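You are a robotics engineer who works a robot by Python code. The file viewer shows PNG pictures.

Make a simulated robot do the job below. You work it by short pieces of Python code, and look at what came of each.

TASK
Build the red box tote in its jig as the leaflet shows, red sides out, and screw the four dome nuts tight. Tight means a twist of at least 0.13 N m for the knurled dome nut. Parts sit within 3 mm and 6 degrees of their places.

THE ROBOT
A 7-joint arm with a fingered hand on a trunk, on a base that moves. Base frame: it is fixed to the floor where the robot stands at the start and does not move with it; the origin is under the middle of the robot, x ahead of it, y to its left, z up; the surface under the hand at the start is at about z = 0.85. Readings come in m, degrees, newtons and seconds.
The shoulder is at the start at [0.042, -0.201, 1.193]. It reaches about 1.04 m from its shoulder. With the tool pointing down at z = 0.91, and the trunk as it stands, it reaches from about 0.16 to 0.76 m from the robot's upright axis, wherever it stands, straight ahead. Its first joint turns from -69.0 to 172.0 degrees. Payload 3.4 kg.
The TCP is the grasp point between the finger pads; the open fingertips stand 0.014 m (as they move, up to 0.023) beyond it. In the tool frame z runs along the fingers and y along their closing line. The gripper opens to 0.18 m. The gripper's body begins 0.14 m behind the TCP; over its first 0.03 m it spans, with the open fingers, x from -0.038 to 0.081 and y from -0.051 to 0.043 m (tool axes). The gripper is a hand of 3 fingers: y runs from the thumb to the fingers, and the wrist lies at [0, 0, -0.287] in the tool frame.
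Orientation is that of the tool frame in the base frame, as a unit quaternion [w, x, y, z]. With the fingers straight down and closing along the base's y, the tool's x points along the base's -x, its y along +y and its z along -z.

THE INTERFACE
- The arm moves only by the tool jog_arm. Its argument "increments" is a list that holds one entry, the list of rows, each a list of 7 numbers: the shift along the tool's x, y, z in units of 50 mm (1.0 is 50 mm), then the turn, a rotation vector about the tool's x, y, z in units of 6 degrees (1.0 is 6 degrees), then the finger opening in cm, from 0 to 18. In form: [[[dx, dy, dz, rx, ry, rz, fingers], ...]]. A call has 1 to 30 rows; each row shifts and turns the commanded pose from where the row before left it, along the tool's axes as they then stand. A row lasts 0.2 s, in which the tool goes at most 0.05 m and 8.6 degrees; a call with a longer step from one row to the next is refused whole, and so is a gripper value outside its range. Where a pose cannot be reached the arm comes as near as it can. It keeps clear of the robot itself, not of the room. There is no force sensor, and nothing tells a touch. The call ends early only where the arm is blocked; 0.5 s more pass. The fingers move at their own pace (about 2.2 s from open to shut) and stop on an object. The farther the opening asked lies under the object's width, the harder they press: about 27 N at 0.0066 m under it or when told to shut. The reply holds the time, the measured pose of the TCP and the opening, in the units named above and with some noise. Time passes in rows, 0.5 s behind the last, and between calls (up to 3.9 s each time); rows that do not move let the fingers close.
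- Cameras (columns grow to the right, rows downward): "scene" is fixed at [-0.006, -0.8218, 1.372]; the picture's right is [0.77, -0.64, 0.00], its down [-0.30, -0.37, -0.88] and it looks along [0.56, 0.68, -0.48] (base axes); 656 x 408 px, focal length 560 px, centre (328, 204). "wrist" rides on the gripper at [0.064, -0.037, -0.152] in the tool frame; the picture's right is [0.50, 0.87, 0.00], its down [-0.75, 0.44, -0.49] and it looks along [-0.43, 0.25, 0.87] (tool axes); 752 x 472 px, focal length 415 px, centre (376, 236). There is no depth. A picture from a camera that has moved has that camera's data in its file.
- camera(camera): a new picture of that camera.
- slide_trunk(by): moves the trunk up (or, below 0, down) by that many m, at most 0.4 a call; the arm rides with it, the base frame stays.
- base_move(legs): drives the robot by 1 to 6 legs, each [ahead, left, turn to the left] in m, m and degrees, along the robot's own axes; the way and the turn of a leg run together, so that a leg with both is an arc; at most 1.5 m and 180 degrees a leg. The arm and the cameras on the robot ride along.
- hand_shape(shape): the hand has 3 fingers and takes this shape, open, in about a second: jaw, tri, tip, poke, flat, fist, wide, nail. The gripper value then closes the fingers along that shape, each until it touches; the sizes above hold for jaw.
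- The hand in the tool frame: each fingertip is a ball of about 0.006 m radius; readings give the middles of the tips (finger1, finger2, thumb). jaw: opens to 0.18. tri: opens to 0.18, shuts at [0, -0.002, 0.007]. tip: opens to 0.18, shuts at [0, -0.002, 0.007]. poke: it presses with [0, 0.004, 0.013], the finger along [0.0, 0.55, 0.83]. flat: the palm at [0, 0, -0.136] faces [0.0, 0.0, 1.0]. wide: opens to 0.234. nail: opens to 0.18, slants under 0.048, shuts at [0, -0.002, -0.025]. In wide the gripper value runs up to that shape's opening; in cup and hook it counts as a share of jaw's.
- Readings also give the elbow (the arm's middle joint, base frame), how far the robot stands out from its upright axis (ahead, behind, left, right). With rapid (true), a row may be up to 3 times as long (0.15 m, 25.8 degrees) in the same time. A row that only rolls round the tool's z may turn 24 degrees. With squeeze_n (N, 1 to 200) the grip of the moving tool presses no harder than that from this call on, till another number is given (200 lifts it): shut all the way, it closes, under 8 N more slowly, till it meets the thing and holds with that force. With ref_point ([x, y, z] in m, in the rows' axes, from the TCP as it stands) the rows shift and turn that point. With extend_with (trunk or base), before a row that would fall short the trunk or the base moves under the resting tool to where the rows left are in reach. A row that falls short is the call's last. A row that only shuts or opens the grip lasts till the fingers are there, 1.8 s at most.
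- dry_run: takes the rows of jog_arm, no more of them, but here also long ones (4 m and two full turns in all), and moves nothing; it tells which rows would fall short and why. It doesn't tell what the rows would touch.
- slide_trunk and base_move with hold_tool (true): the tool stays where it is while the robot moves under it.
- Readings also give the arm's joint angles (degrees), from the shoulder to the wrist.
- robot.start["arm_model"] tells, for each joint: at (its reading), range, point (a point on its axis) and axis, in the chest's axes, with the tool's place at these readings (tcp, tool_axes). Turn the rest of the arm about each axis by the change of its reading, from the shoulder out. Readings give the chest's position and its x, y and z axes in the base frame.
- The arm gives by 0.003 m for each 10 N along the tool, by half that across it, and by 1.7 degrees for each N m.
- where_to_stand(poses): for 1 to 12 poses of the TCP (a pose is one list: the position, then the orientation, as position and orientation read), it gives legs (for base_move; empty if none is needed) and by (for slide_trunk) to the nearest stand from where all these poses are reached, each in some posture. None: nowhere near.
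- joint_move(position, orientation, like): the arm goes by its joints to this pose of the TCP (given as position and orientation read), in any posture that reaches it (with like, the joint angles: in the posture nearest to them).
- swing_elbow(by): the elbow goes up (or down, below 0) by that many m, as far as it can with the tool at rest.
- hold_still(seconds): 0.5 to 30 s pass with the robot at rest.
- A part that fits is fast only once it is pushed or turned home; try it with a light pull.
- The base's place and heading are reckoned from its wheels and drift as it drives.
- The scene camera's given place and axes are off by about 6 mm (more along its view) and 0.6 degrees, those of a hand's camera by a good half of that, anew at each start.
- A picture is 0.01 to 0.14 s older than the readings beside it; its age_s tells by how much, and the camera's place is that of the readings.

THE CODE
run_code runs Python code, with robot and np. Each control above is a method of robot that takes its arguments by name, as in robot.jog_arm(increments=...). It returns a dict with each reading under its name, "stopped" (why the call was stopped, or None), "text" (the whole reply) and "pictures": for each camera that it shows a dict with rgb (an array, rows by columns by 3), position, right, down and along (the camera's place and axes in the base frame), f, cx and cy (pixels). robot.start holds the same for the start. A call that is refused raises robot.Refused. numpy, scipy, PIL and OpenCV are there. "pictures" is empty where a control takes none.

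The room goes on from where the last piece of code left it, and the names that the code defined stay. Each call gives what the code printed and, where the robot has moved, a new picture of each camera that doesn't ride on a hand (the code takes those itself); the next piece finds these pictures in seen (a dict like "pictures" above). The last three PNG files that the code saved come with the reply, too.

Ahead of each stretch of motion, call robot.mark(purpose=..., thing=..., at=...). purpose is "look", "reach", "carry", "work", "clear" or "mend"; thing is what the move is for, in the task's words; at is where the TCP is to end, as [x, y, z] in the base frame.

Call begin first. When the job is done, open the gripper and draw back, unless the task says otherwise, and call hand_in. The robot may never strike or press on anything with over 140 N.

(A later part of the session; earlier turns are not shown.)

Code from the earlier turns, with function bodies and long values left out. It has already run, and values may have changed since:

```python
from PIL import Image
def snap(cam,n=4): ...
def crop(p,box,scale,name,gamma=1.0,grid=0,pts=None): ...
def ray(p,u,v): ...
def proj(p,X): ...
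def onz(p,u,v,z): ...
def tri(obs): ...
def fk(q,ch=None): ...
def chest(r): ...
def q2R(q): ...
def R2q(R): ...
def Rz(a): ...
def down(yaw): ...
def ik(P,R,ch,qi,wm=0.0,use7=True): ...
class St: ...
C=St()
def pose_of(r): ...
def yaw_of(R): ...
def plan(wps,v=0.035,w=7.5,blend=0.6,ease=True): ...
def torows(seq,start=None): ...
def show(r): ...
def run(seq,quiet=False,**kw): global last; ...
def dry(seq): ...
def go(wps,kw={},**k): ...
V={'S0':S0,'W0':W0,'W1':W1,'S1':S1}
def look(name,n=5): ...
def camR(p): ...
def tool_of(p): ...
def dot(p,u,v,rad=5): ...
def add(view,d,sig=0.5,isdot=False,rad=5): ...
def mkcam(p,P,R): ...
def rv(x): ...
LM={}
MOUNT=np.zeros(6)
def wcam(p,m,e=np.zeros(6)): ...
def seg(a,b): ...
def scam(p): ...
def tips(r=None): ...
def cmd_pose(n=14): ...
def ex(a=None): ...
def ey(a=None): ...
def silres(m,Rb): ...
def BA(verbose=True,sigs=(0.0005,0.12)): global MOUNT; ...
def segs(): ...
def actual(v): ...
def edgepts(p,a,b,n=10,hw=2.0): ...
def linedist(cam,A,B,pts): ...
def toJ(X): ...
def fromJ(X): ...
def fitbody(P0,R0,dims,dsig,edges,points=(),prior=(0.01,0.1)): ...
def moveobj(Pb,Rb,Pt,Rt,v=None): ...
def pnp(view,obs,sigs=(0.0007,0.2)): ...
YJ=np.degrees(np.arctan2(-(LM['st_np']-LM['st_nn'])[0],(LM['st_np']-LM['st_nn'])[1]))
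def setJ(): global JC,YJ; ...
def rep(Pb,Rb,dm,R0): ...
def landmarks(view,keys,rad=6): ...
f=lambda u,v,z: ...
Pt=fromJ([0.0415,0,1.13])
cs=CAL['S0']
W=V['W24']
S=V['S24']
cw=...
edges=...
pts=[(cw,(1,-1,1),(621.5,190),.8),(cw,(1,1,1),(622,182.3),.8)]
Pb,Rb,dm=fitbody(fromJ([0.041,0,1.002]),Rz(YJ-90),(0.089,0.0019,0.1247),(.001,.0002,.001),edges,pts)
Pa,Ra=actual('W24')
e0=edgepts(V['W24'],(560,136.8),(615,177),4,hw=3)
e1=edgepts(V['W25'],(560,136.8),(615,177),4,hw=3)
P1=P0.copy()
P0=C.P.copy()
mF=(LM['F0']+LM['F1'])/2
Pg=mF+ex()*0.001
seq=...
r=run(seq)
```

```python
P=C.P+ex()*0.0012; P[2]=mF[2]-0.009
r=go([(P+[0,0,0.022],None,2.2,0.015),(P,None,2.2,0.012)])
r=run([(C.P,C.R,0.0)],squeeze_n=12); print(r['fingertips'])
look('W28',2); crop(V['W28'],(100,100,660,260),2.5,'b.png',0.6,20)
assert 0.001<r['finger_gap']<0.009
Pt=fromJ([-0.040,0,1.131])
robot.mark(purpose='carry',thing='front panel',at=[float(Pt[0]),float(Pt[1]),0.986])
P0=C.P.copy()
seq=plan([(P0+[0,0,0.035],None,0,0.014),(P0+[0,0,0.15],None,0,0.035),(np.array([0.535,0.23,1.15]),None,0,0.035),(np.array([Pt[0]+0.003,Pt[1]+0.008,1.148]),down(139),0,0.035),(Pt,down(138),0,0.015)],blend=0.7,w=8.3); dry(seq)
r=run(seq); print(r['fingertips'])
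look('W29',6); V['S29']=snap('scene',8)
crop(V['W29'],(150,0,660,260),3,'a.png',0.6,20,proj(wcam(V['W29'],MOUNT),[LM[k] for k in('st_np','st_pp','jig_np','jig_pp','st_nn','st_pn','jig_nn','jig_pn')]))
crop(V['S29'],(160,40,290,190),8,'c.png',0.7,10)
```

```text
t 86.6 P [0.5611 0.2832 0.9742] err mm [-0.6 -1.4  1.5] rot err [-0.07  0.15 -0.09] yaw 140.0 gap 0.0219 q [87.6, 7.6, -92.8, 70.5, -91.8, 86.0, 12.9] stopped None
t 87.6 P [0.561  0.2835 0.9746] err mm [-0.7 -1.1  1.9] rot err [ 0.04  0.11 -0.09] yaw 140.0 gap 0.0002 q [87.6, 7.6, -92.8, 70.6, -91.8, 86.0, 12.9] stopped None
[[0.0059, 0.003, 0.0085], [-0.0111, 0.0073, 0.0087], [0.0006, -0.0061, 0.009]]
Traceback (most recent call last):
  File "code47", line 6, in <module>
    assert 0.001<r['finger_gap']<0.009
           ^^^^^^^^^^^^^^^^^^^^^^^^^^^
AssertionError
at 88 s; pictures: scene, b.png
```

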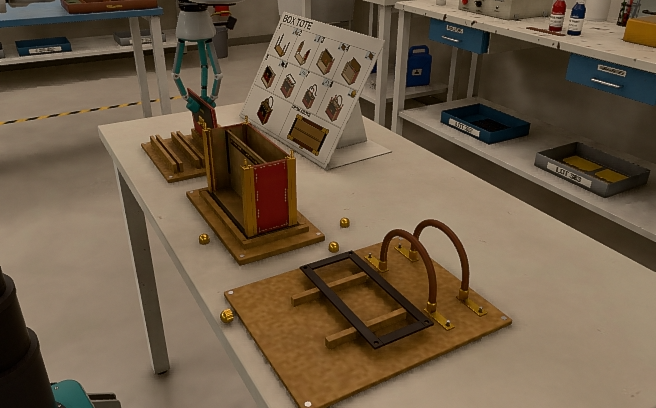

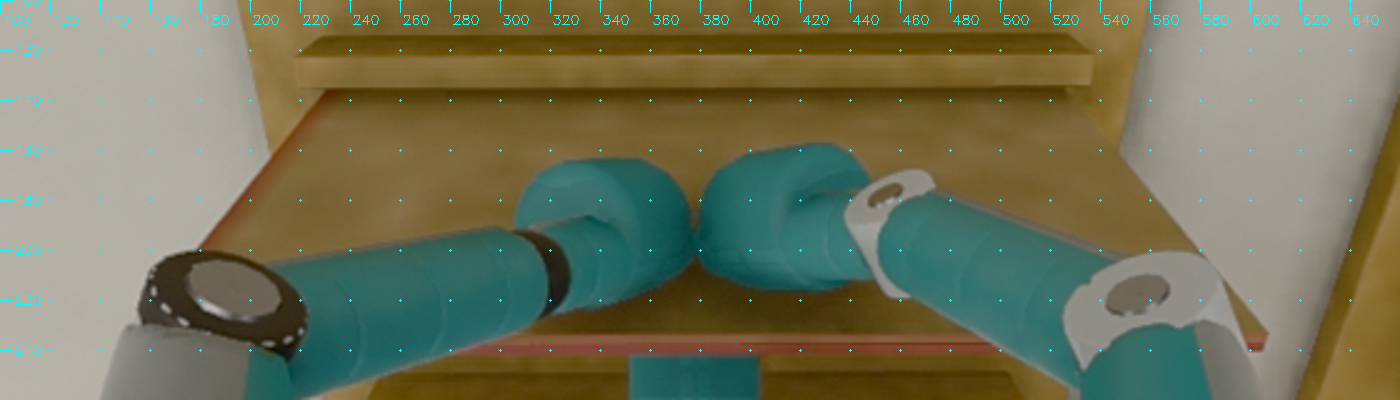

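```python
P0=C.P.copy()
r=run([(C.P,C.R,0.0),(C.P,C.R,0.0)],squeeze_n=20); print(r['fingertips'])
look('W28b',2); crop(V['W28b'],(100,100,660,260),2.5,'b.png',0.6,20)
```

```text
t 88.2 P [0.561  0.2832 0.9738] err mm [-0.7 -1.4  1.1] rot err [-0.07  0.15 -0.09] yaw 140.0 gap 0.0018 q [87.6, 7.6, -92.9, 70.6, -91.9, 86.0, 13.0] stopped None
[[0.004, 0.0033, 0.0061], [-0.0087, 0.0066, 0.0069], [0.0001, -0.0026, 0.0067]]
at 88 s; pictures: scene, b.png
```

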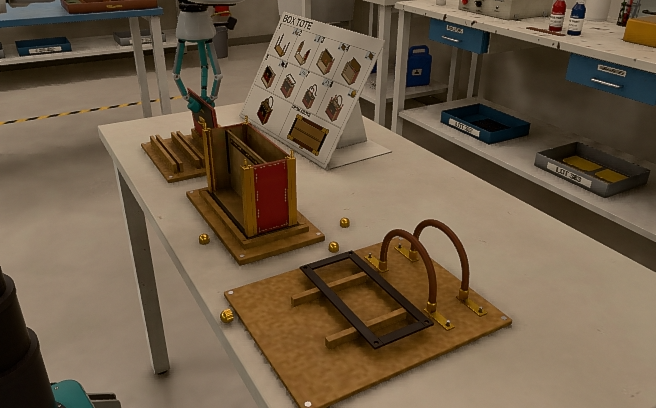

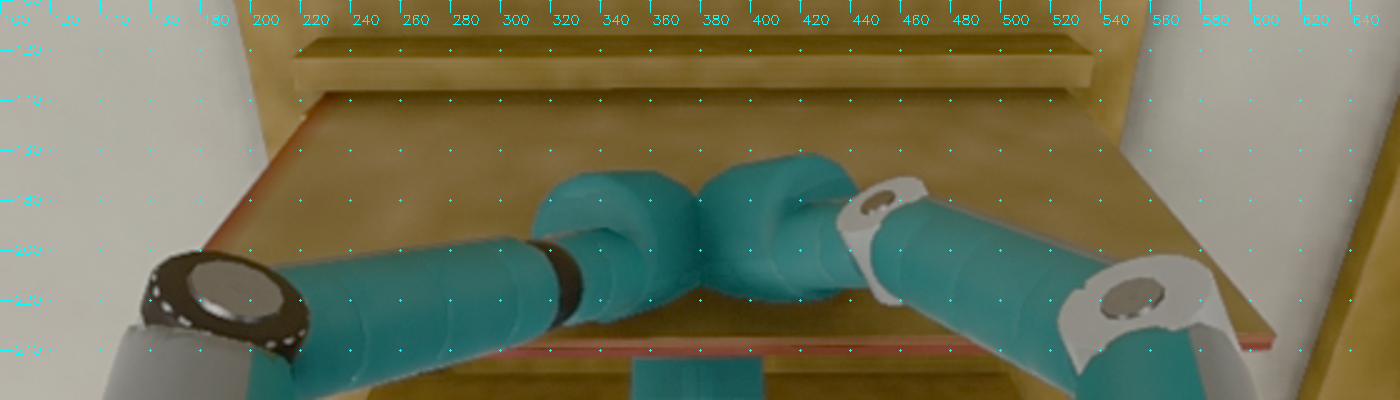

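```python
Pt=fromJ([-0.038,0,1.131])
robot.mark(purpose='carry',thing='front panel',at=[float(Pt[0]),float(Pt[1]),0.986])
P0=C.P.copy()
seq=plan([(P0+[0,0,0.035],None,0,0.014),(P0+[0,0,0.15],None,0,0.035),(np.array([0.535,0.23,1.15]),None,0,0.035),(np.array([Pt[0]+0.003,Pt[1]+0.008,1.148]),down(139),0,0.035),(Pt,down(138),0,0.015)],blend=0.7,w=8.3); dry(seq)
r=run(seq); print(r['fingertips'])
look('W29',6); V['S29']=snap('scene',8)
crop(V['W29'],(150,0,660,260),3,'a.png',0.6,20,proj(wcam(V['W29'],MOUNT),[LM[k] for k in('st_np','st_pp','jig_np','jig_pp','st_nn','st_pn','jig_nn','jig_pn')]))
crop(V['S29'],(160,40,290,190),8,'c.png',0.7,10)
```

```text
18 rows: every row is in reach
fingertips at the last pose, as now bent (base frame): [[0.437, -0.033, 1.125], [0.425, -0.027, 1.124], [0.438, -0.026, 1.125]]
t 92.4 P [ 0.4362 -0.0267  1.1307] err mm [ 0.3  1.7 -0.3] rot err [ 0.11 -0.04  0.53] yaw 138.5 gap 0.0019 q [98.8, 57.1, -82.9, 113.3, -80.4, 101.2, 8.8] stopped None
[[0.004, 0.0033, 0.0061], [-0.0087, 0.0066, 0.0069], [0.0001, -0.0026, 0.0067]]
at 92 s; pictures: scene, a.png, c.png
```

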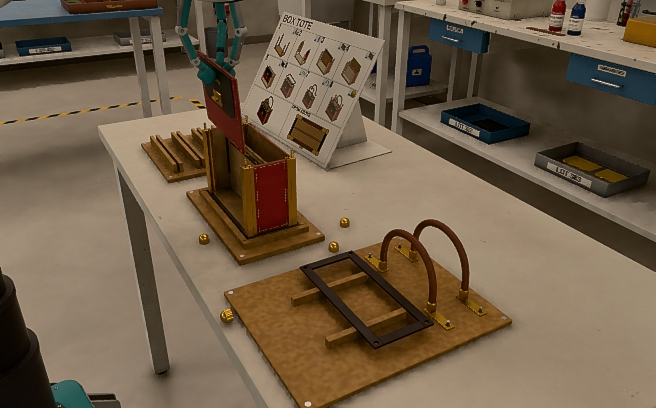

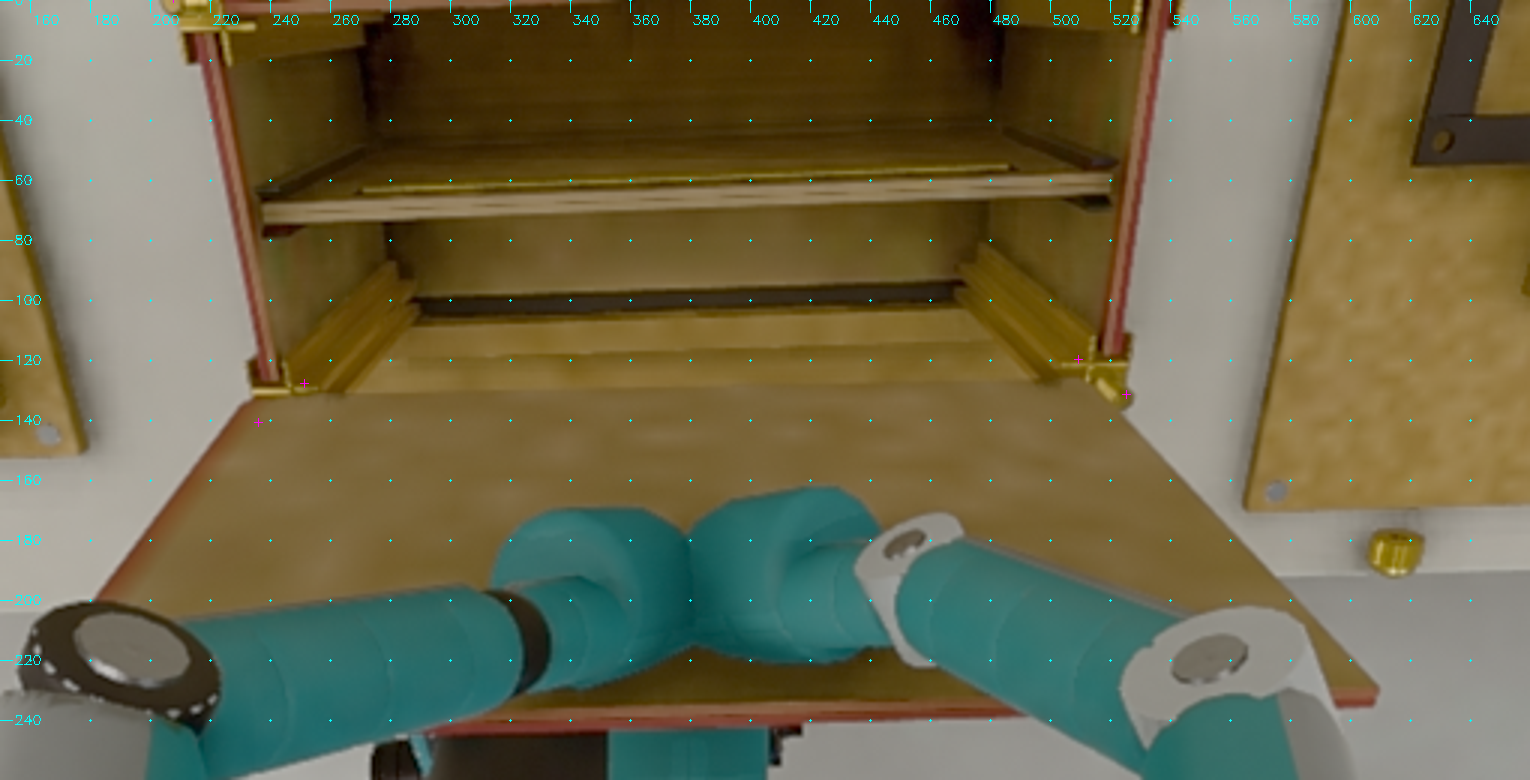

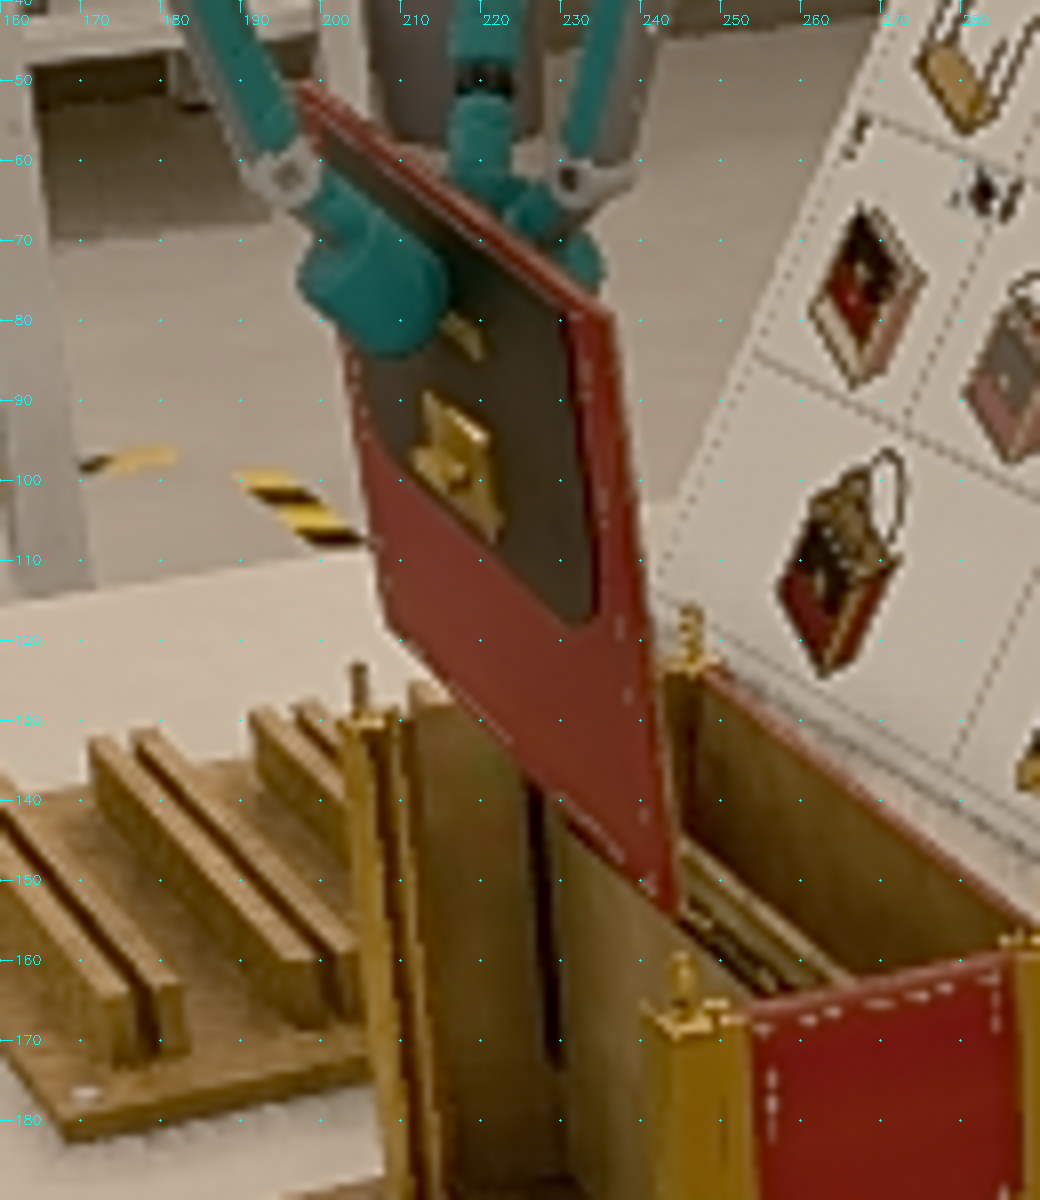

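```python
W=V['W29'];S=V['S29']
crop(W,(215,105,275,155),14,'a.png',0.6,10); crop(W,(485,100,545,150),14,'b.png',0.6,10)
cw=pnp('W29',landmarks('W29',['rack_nn','board_np'])+[('st_nn',(524.3,132.5),.7),(fromJ([-0.0363,0.0914,0.9957]),(246,130),.7),(fromJ([-0.0363,-0.0914,0.9957]),(513.3,122),.7)])
edges=[(cw,(-1,1,0),(1,1,0),edgepts(W,(275,131),(480,127),hw=2),.3),
(cw,(-1,1,0),(-1,1,1),edgepts(W,(226,141),(186,195),6,hw=1.5),.3),
(cw,(1,1,0),(1,1,1),edgepts(W,(530,143),(580,198),8),.3),
(cw,(-1,-1,1),(1,-1,1),edgepts(W,(420,240.5),(480,239),6,hw=1.5),.3),
(cs,(-1,-1,0),(1,-1,0),edgepts(S,(211,121.5),(240,151),8),.3),
(cs,(-1,-1,0),(-1,-1,1),edgepts(S,(203,86),(205.3,103)),.3),
(cs,(1,1,0),(1,1,1),edgepts(S,(237.7,86),(240.5,112)),.3),
(cs,(-1,1,1),(1,1,1),edgepts(S,(203,53),(214,61),4),.4)]
pts=[(cw,(1,-1,1),(608,235.8),.8),(cw,(1,1,1),(609.7,228.6),.8)]
Pb,Rb,dm=fitbody(fromJ([-0.038,0,1.016]),Rz(YJ-90),(0.0895,0.0019,0.1245),(.001,.0002,.001),edges,pts); rep(Pb,Rb,dm,Rz(YJ-90))
Pa,Ra=actual('W29');print('tcp',toJ(Pa)*1000,(Pa-C.P)*1000)
```

```text
W29 e [ 1.3302 -0.528   0.4178] [ 0.0487  0.1581 -0.0774] res [-1.   0.4  0.8  0.8  0.2  0.3  2.  -1.1 -1.6 -2.2]
res [-0.11, -0.01, 0.05, -0.01, -0.27, -0.07, -0.07, 0.04] [[-0.8, 0.1], [0.0, 0.1]]
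sd [0.1922 0.2631 0.5215] [0.2039 0.1627 0.1388] dims [ 89.9874   1.7016 124.1901]
bottom [ -34.8714    3.5734 1016.8454] top [ -42.9421   -0.4573 1140.7074] rot in J [ 1.9043 -3.705  -1.3263] corners [array([ -32.9,   93.5, 1019.9]), array([ -36.9,  -86.3, 1013.8])]
tcp [ -37.5754    1.788  1130.2502] [ 0.7244  1.6889 -0.7498]
at 92 s; pictures: a.png, b.png
```

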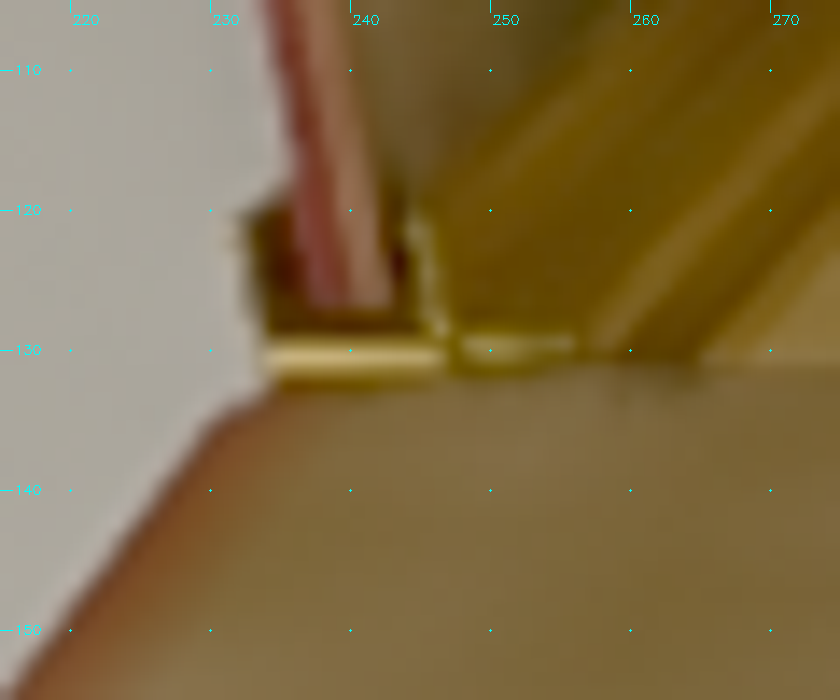

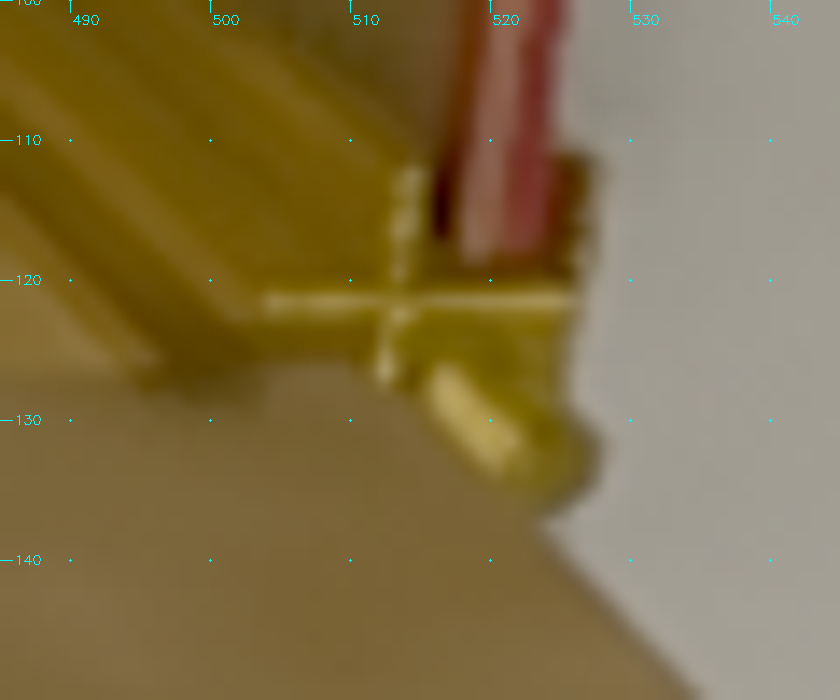

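```python
P1,R1=moveobj(Pb,Rb,fromJ([-0.0408,0.0,1.0008]),Rz(YJ-90),'W29')
r=go([(P1+[0,0,0.012],R1,0,0.005),(P1,R1,0,0.006)],blend=0.5,w=2.0); print(r['fingertips'])
look('W30',6); V['S30']=snap('scene',8)
crop(V['W30'],(150,0,660,260),3,'a.png',0.6,20); crop(V['S30'],(170,45,290,185),8,'c.png',0.7,10)
a1=crop(V['W30'],(210,105,270,155),12,'b.png',0.6,10); a2=crop(V['W30'],(485,100,545,150),12,'b.png',0.6,10); Image.fromarray(np.hstack([a1,a2])).save('b.png')
```

```text
t 94.1 P [ 0.4374 -0.0285  1.1134] err mm [ 0.  -0.1 -1.5] rot err [ 0.05 -0.08  0.18] yaw 139.6 gap 0.0019 q [97.2, 55.5, -84.2, 110.4, -80.4, 102.4, 6.6] stopped None
[[0.004, 0.0033, 0.0061], [-0.0087, 0.0066, 0.0069], [0.0001, -0.0026, 0.0067]]
at 94 s; pictures: scene, a.png, c.png, b.png
```

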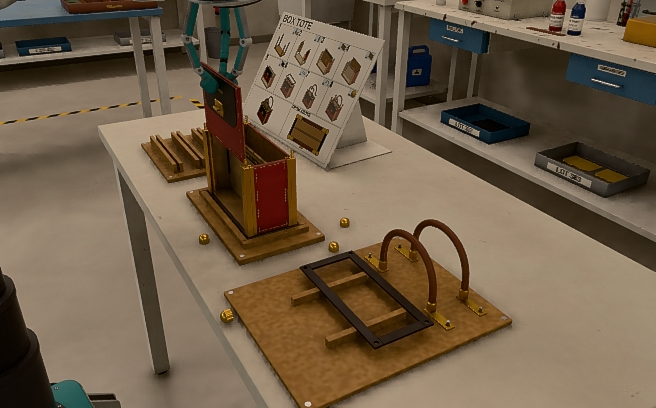

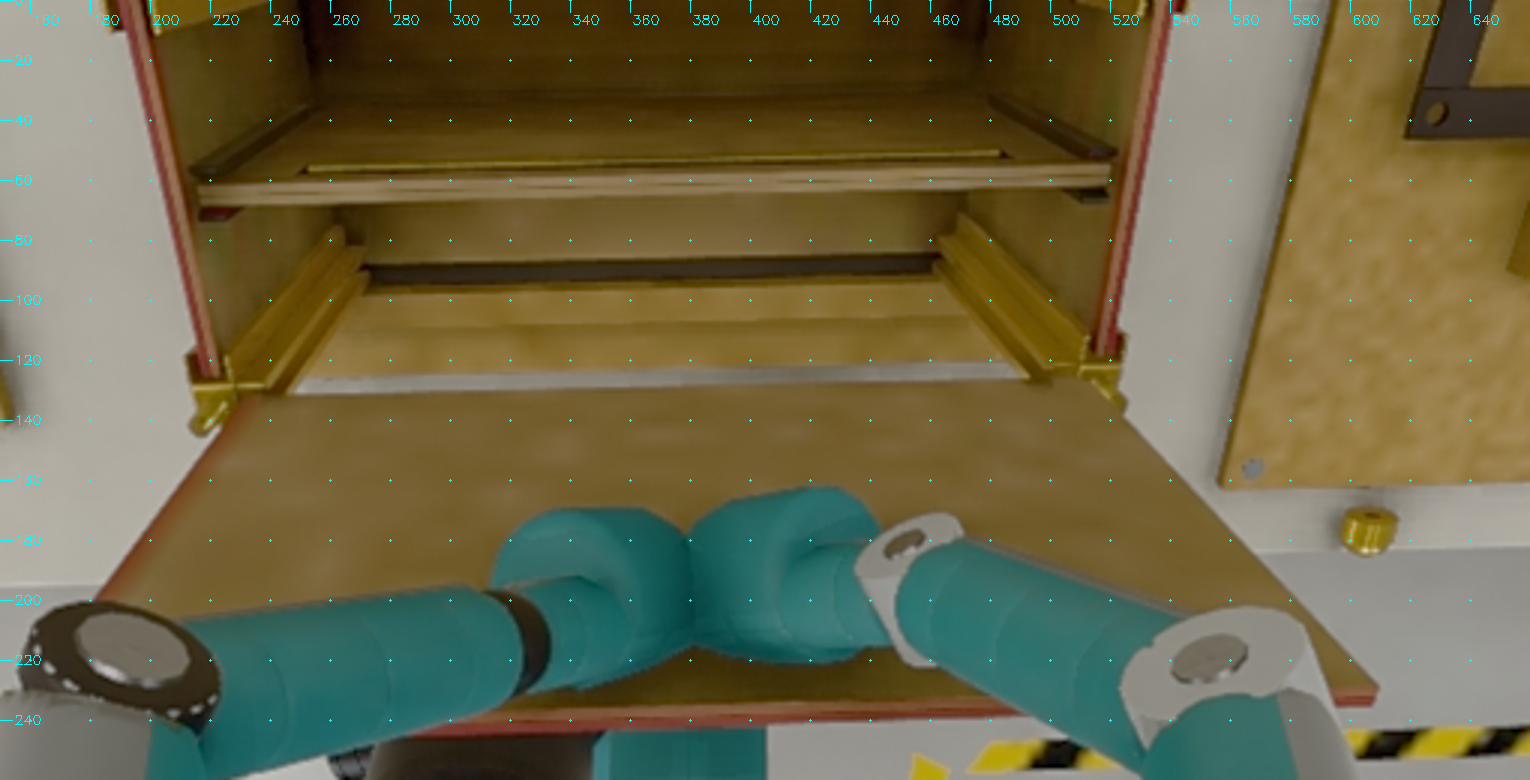

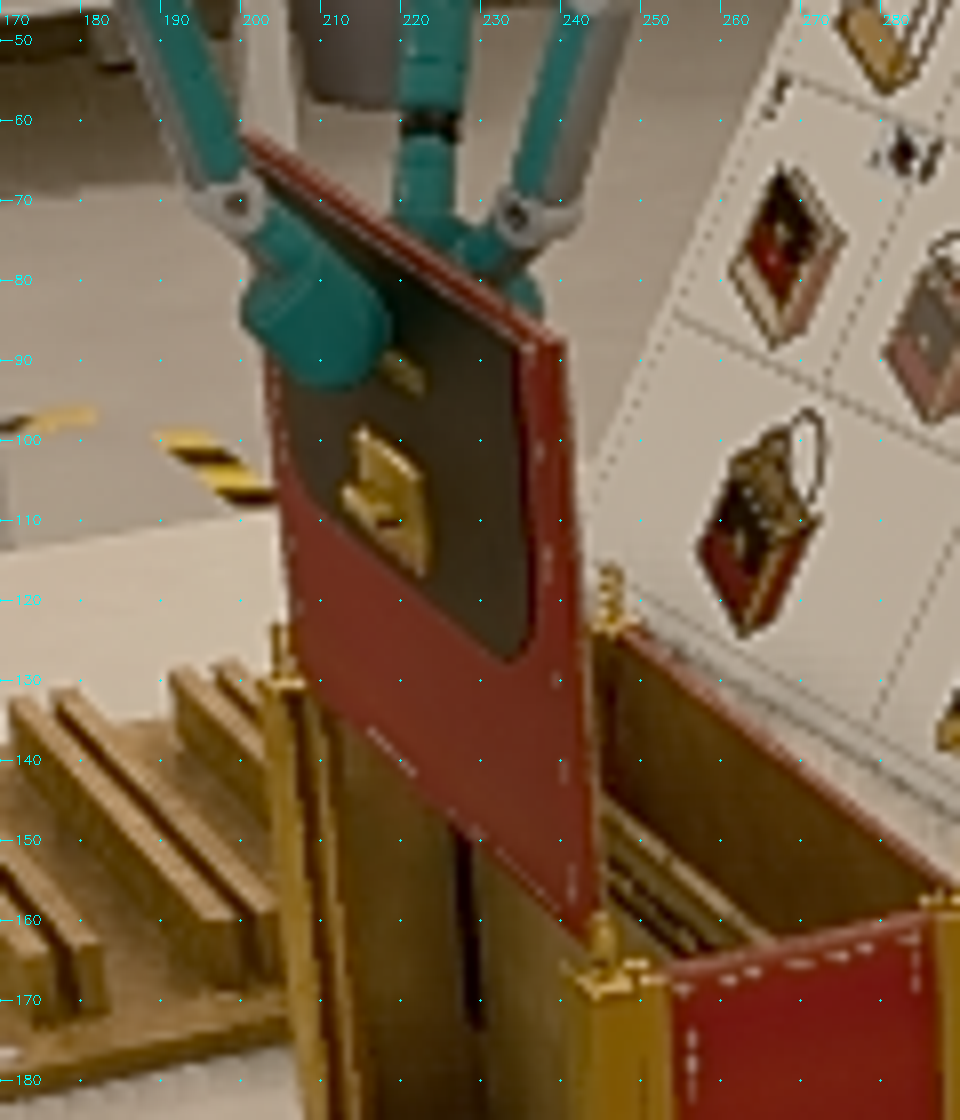

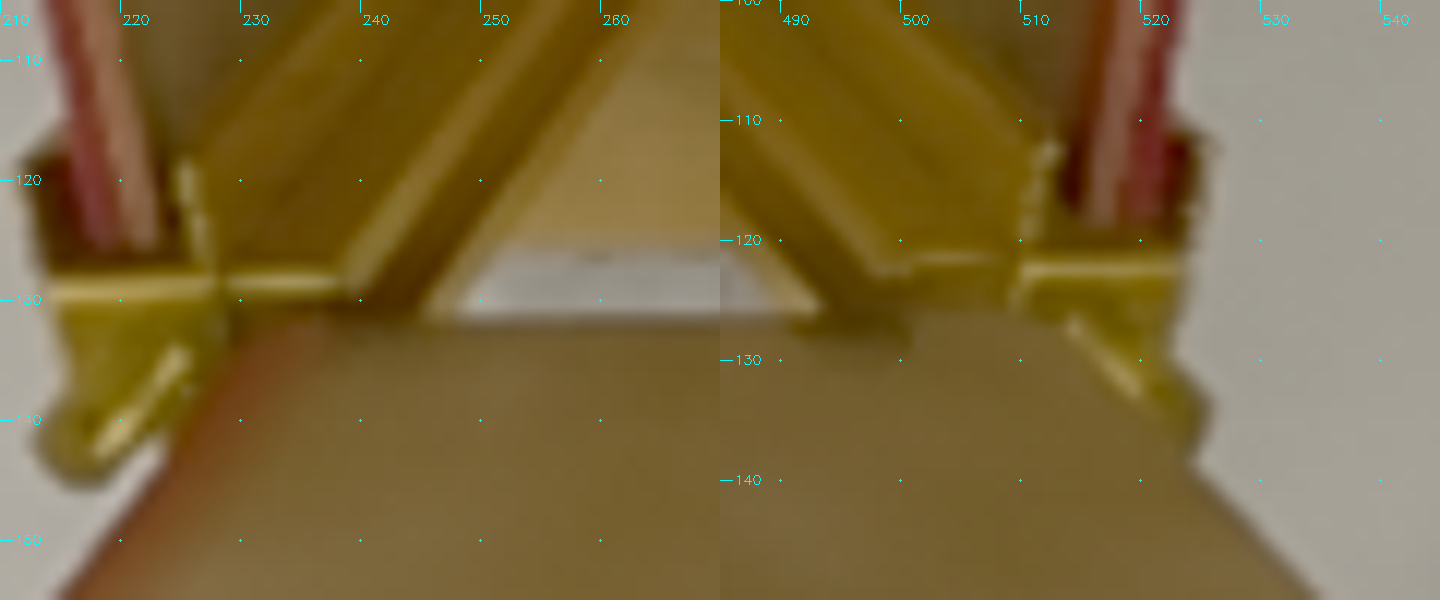

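```python
W=V['W30'];S=V['S30']
cw=pnp('W30',landmarks('W30',['board_np'])+[('st_nn',(522,134.2),.5),('st_np',(216.8,142),.4),(fromJ([-0.0363,0.0914,0.9957]),(227.6,128.7),.5),(fromJ([-0.0363,-0.0914,0.9957]),(510.2,122),.5)])
edges=[(cw,(-1,1,0),(1,1,0),edgepts(W,(275,131),(480,126.5),hw=1.5),.3),
(cw,(-1,1,0),(-1,1,1),edgepts(W,(221,147),(186,195),6,hw=1.5),.3),
(cw,(1,1,0),(1,1,1),edgepts(W,(530,143),(580,198),8),.3),
(cw,(-1,-1,1),(1,-1,1),edgepts(W,(420,240.5),(480,239),6,hw=1.5),.3),
(cs,(-1,-1,0),(1,-1,0),edgepts(S,(216,138),(240,160),8,hw=1.5),.4),
(cs,(-1,-1,0),(-1,-1,1),edgepts(S,(203.5,93),(206,120)),.3),
(cs,(1,1,0),(1,1,1),edgepts(S,(241,92),(243,118)),.3),
(cs,(-1,1,1),(1,1,1),edgepts(S,(206,63.3),(216,70.3),4),.4)]
pts=[(cw,(1,-1,1),(608,235.8),.8),(cw,(1,1,1),(609.7,228.6),.8)]
Pb,Rb,dm=fitbody(fromJ([-0.0408,0,1.001]),Rz(YJ-90),(0.0897,0.0019,0.1245),(.001,.0002,.001),edges,pts); rep(Pb,Rb,dm,Rz(YJ-90))
Pa,Ra=actual('W30');print('tcp',toJ(Pa)*1000,(Pa-C.P)*1000)
```

```text
W30 e [0.8335 0.1078 0.6948] [-0.0263  0.1843  0.0343] res [ 0.1  0.9  1.2  1.  -1.3  1.8  1.2 -1.8 -1.1 -2.8]
res [-0.02, 0.0, 0.09, -0.02, -0.22, 0.03, 0.07, 0.32] [[-0.8, -0.2], [-0.1, 0.1]]
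sd [0.2167 0.2688 0.5547] [0.2154 0.1693 0.1476] dims [ 89.9824   1.6282 123.8785]
bottom [ -39.321    -2.0852 1000.8593] top [ -40.1495   -2.1628 1124.735 ] rot in J [ 0.0368 -0.3831 -0.2714] corners [array([ -38.9,   87.9, 1000.9]), array([ -39.7,  -92.1, 1000.8])]
tcp [ -35.4967   -0.2892 1113.7509] [ 0.9966 -0.6886 -1.1378]
at 94 s; pictures: none, as the robot has not moved
```

```python
P0=C.P-ex()*0.0015+ey()*0.002; R0=Rz(0.25)@C.R
r=go([(P0+[0,0,0.0],R0,0,0.002),(P0+[0,0,-0.002],None,0,0.004),(P0+[0,0,-0.024],None,0,0.006)],blend=0.4); print(r['fingertips'])
look('W31',2); e0=edgepts(V['W30'],(550,165),(580,198),4,hw=3); e1=edgepts(V['W31'],(550,165),(580,198),4,hw=3); print(e1-e0)
crop(V['W31'],(150,20,660,280),3,'a.png',0.6,20)
assert r['position'][2]-C.P[2]<0.003 and np.abs(np.median(e1-e0,axis=0)).max()<1.5
P1=P0.copy();P1[2]=0.9835
r=go([(P1+[0,0,0.015],None,0,0.02),(P1,None,0,0.006)],blend=0.5); print(r['fingertips'])
look('W32',3); crop(V['W32'],(60,0,700,320),2.4,'b.png',0.6,20); V['S32']=snap('scene',6); crop(V['S32'],(180,100,320,250),8,'c.png',0.7,10)
```

```text
t 95.9 P [ 0.436  -0.0268  1.0914] err mm [-0.2 -0.7  0.5] rot err [ 0.02 -0.18  0.4 ] yaw 140.0 gap 0.0019 q [95.0, 55.6, -85.0, 111.4, -82.3, 100.4, 6.6] stopped None
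[[0.004, 0.0033, 0.0061], [-0.0087, 0.0066, 0.0069], [0.0001, -0.0026, 0.0067]]
[[-0.2531  0.2301]
 [-0.2511  0.2283]
 [-0.3875  0.3522]
 [-0.4352  0.3956]]
t 98.0 P [ 0.437  -0.0277  0.9851] err mm [ 0.8 -1.6  1.6] rot err [ 0.02 -0.18  0.29] yaw 139.9 gap 0.0021 q [84.2, 56.1, -89.1, 111.8, -92.7, 90.7, 5.8] stopped None
[[0.004, 0.0033, 0.0061], [-0.0082, 0.0057, 0.0066], [0.0001, -0.0026, 0.0067]]
at 98 s; pictures: scene, a.png, b.png, c.png
```

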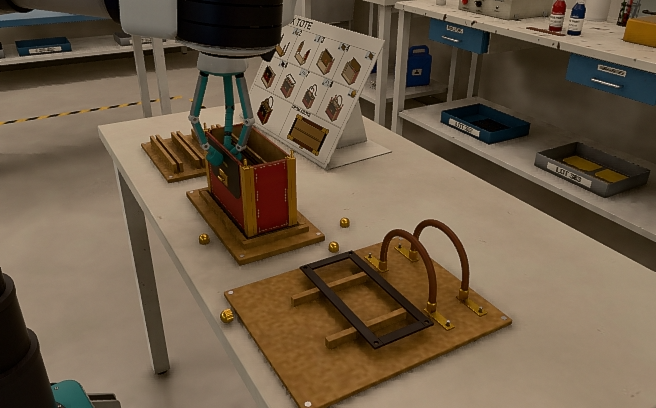

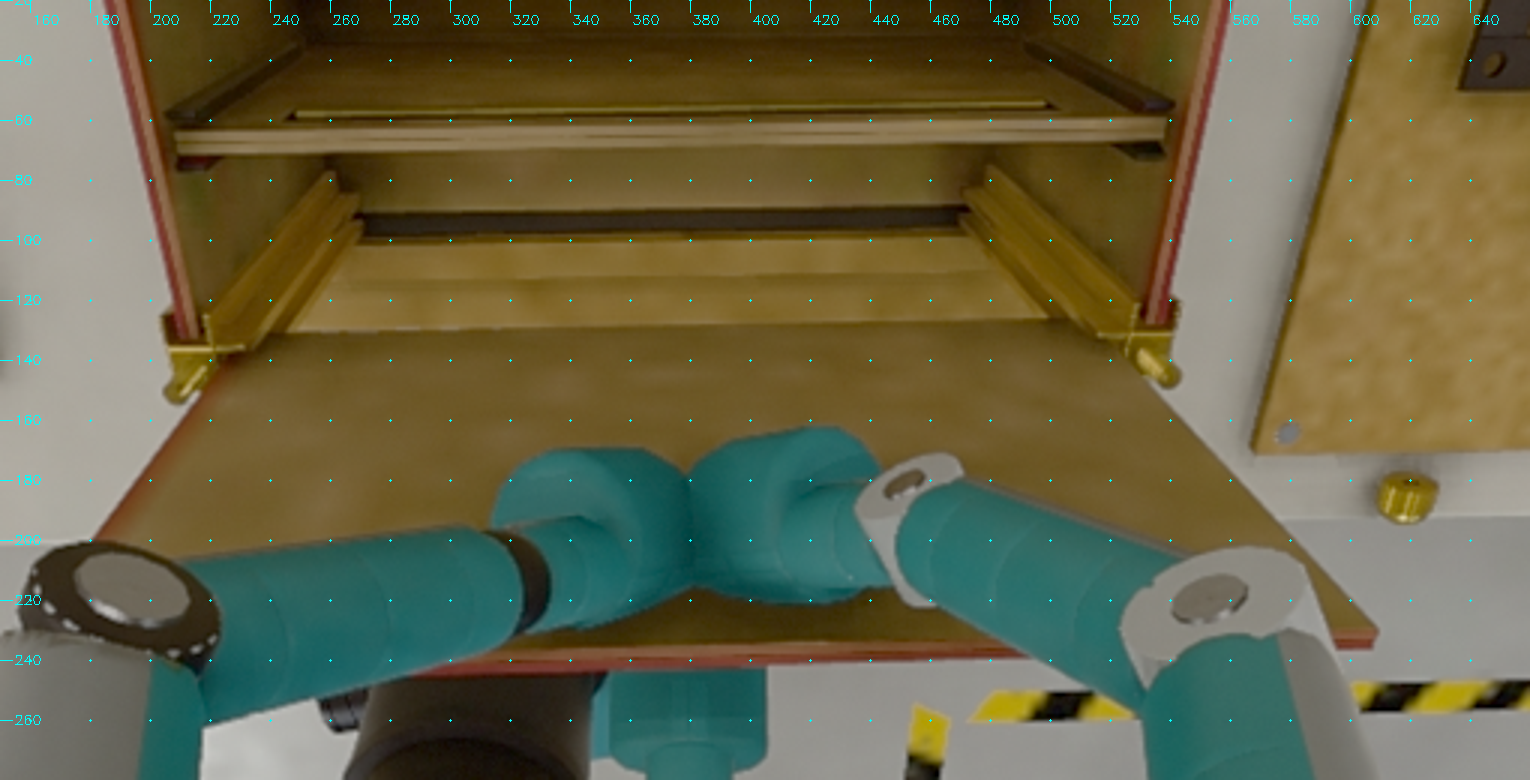

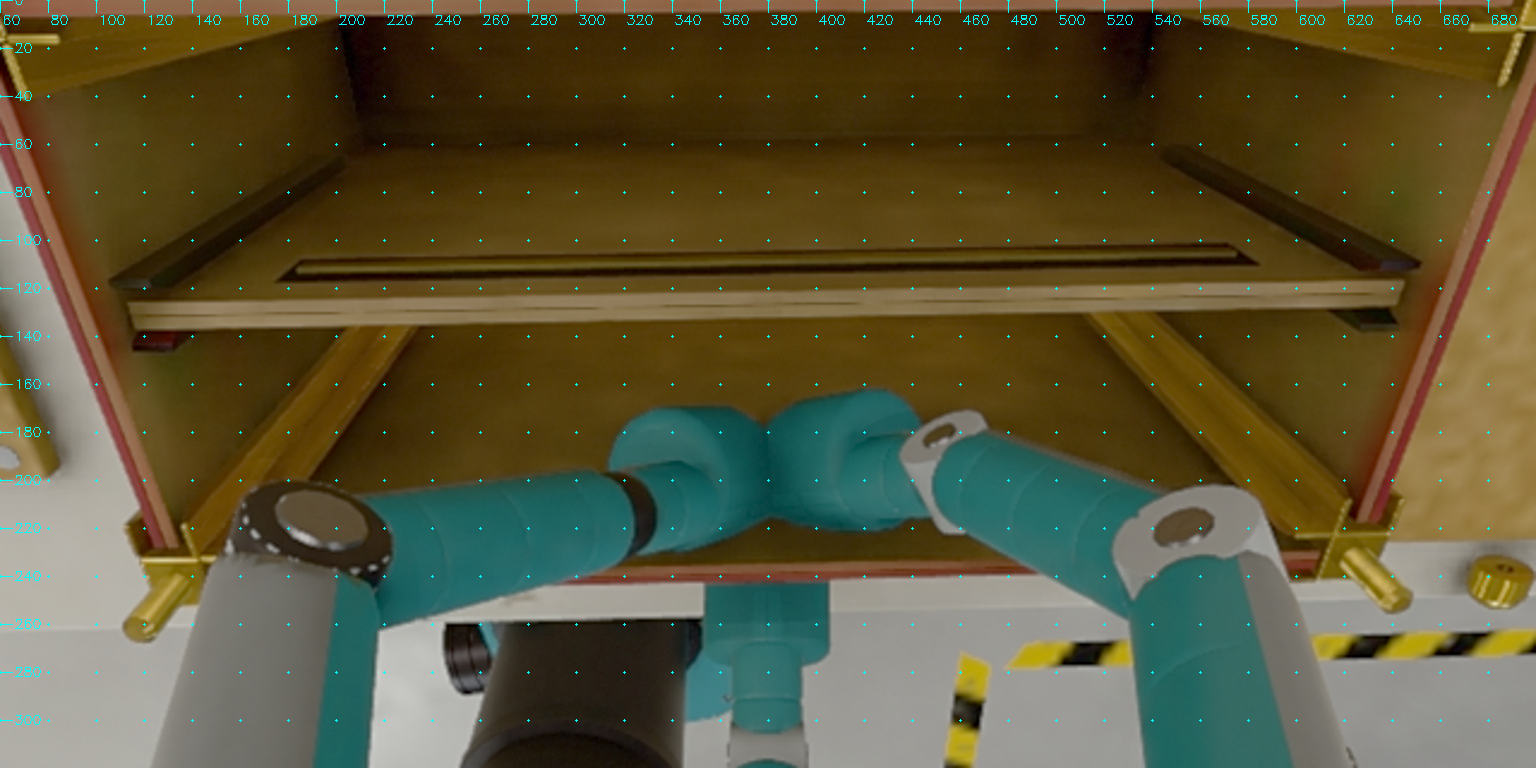

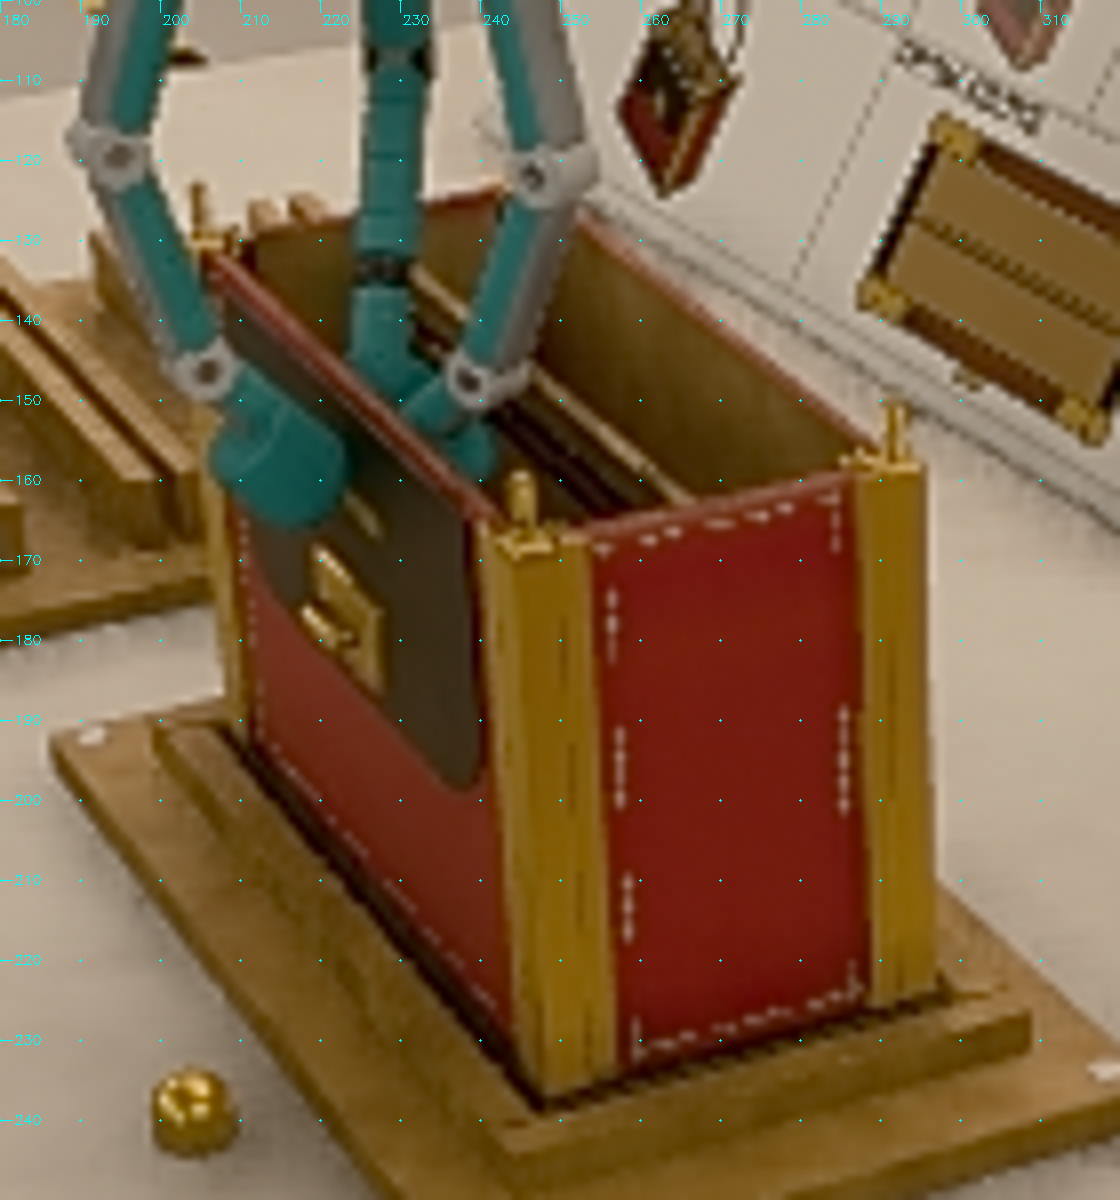

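```python
crop(V['W5'],(310,190,560,365),6,'a.png',0.6,10)
crop(V['W0'],(0,0,280,150),5.4,'b.png',0.6,10)
a1=crop(V['W23'],(540,0,752,260),3.6,'c.png',0.6,20); a2=crop(V['W17'],(540,0,752,260),3.6,'c.png',0.6,20); Image.fromarray(np.hstack([a1,a2])).save('c.png')
```

```text
at 98 s; pictures: a.png, b.png, c.png
```

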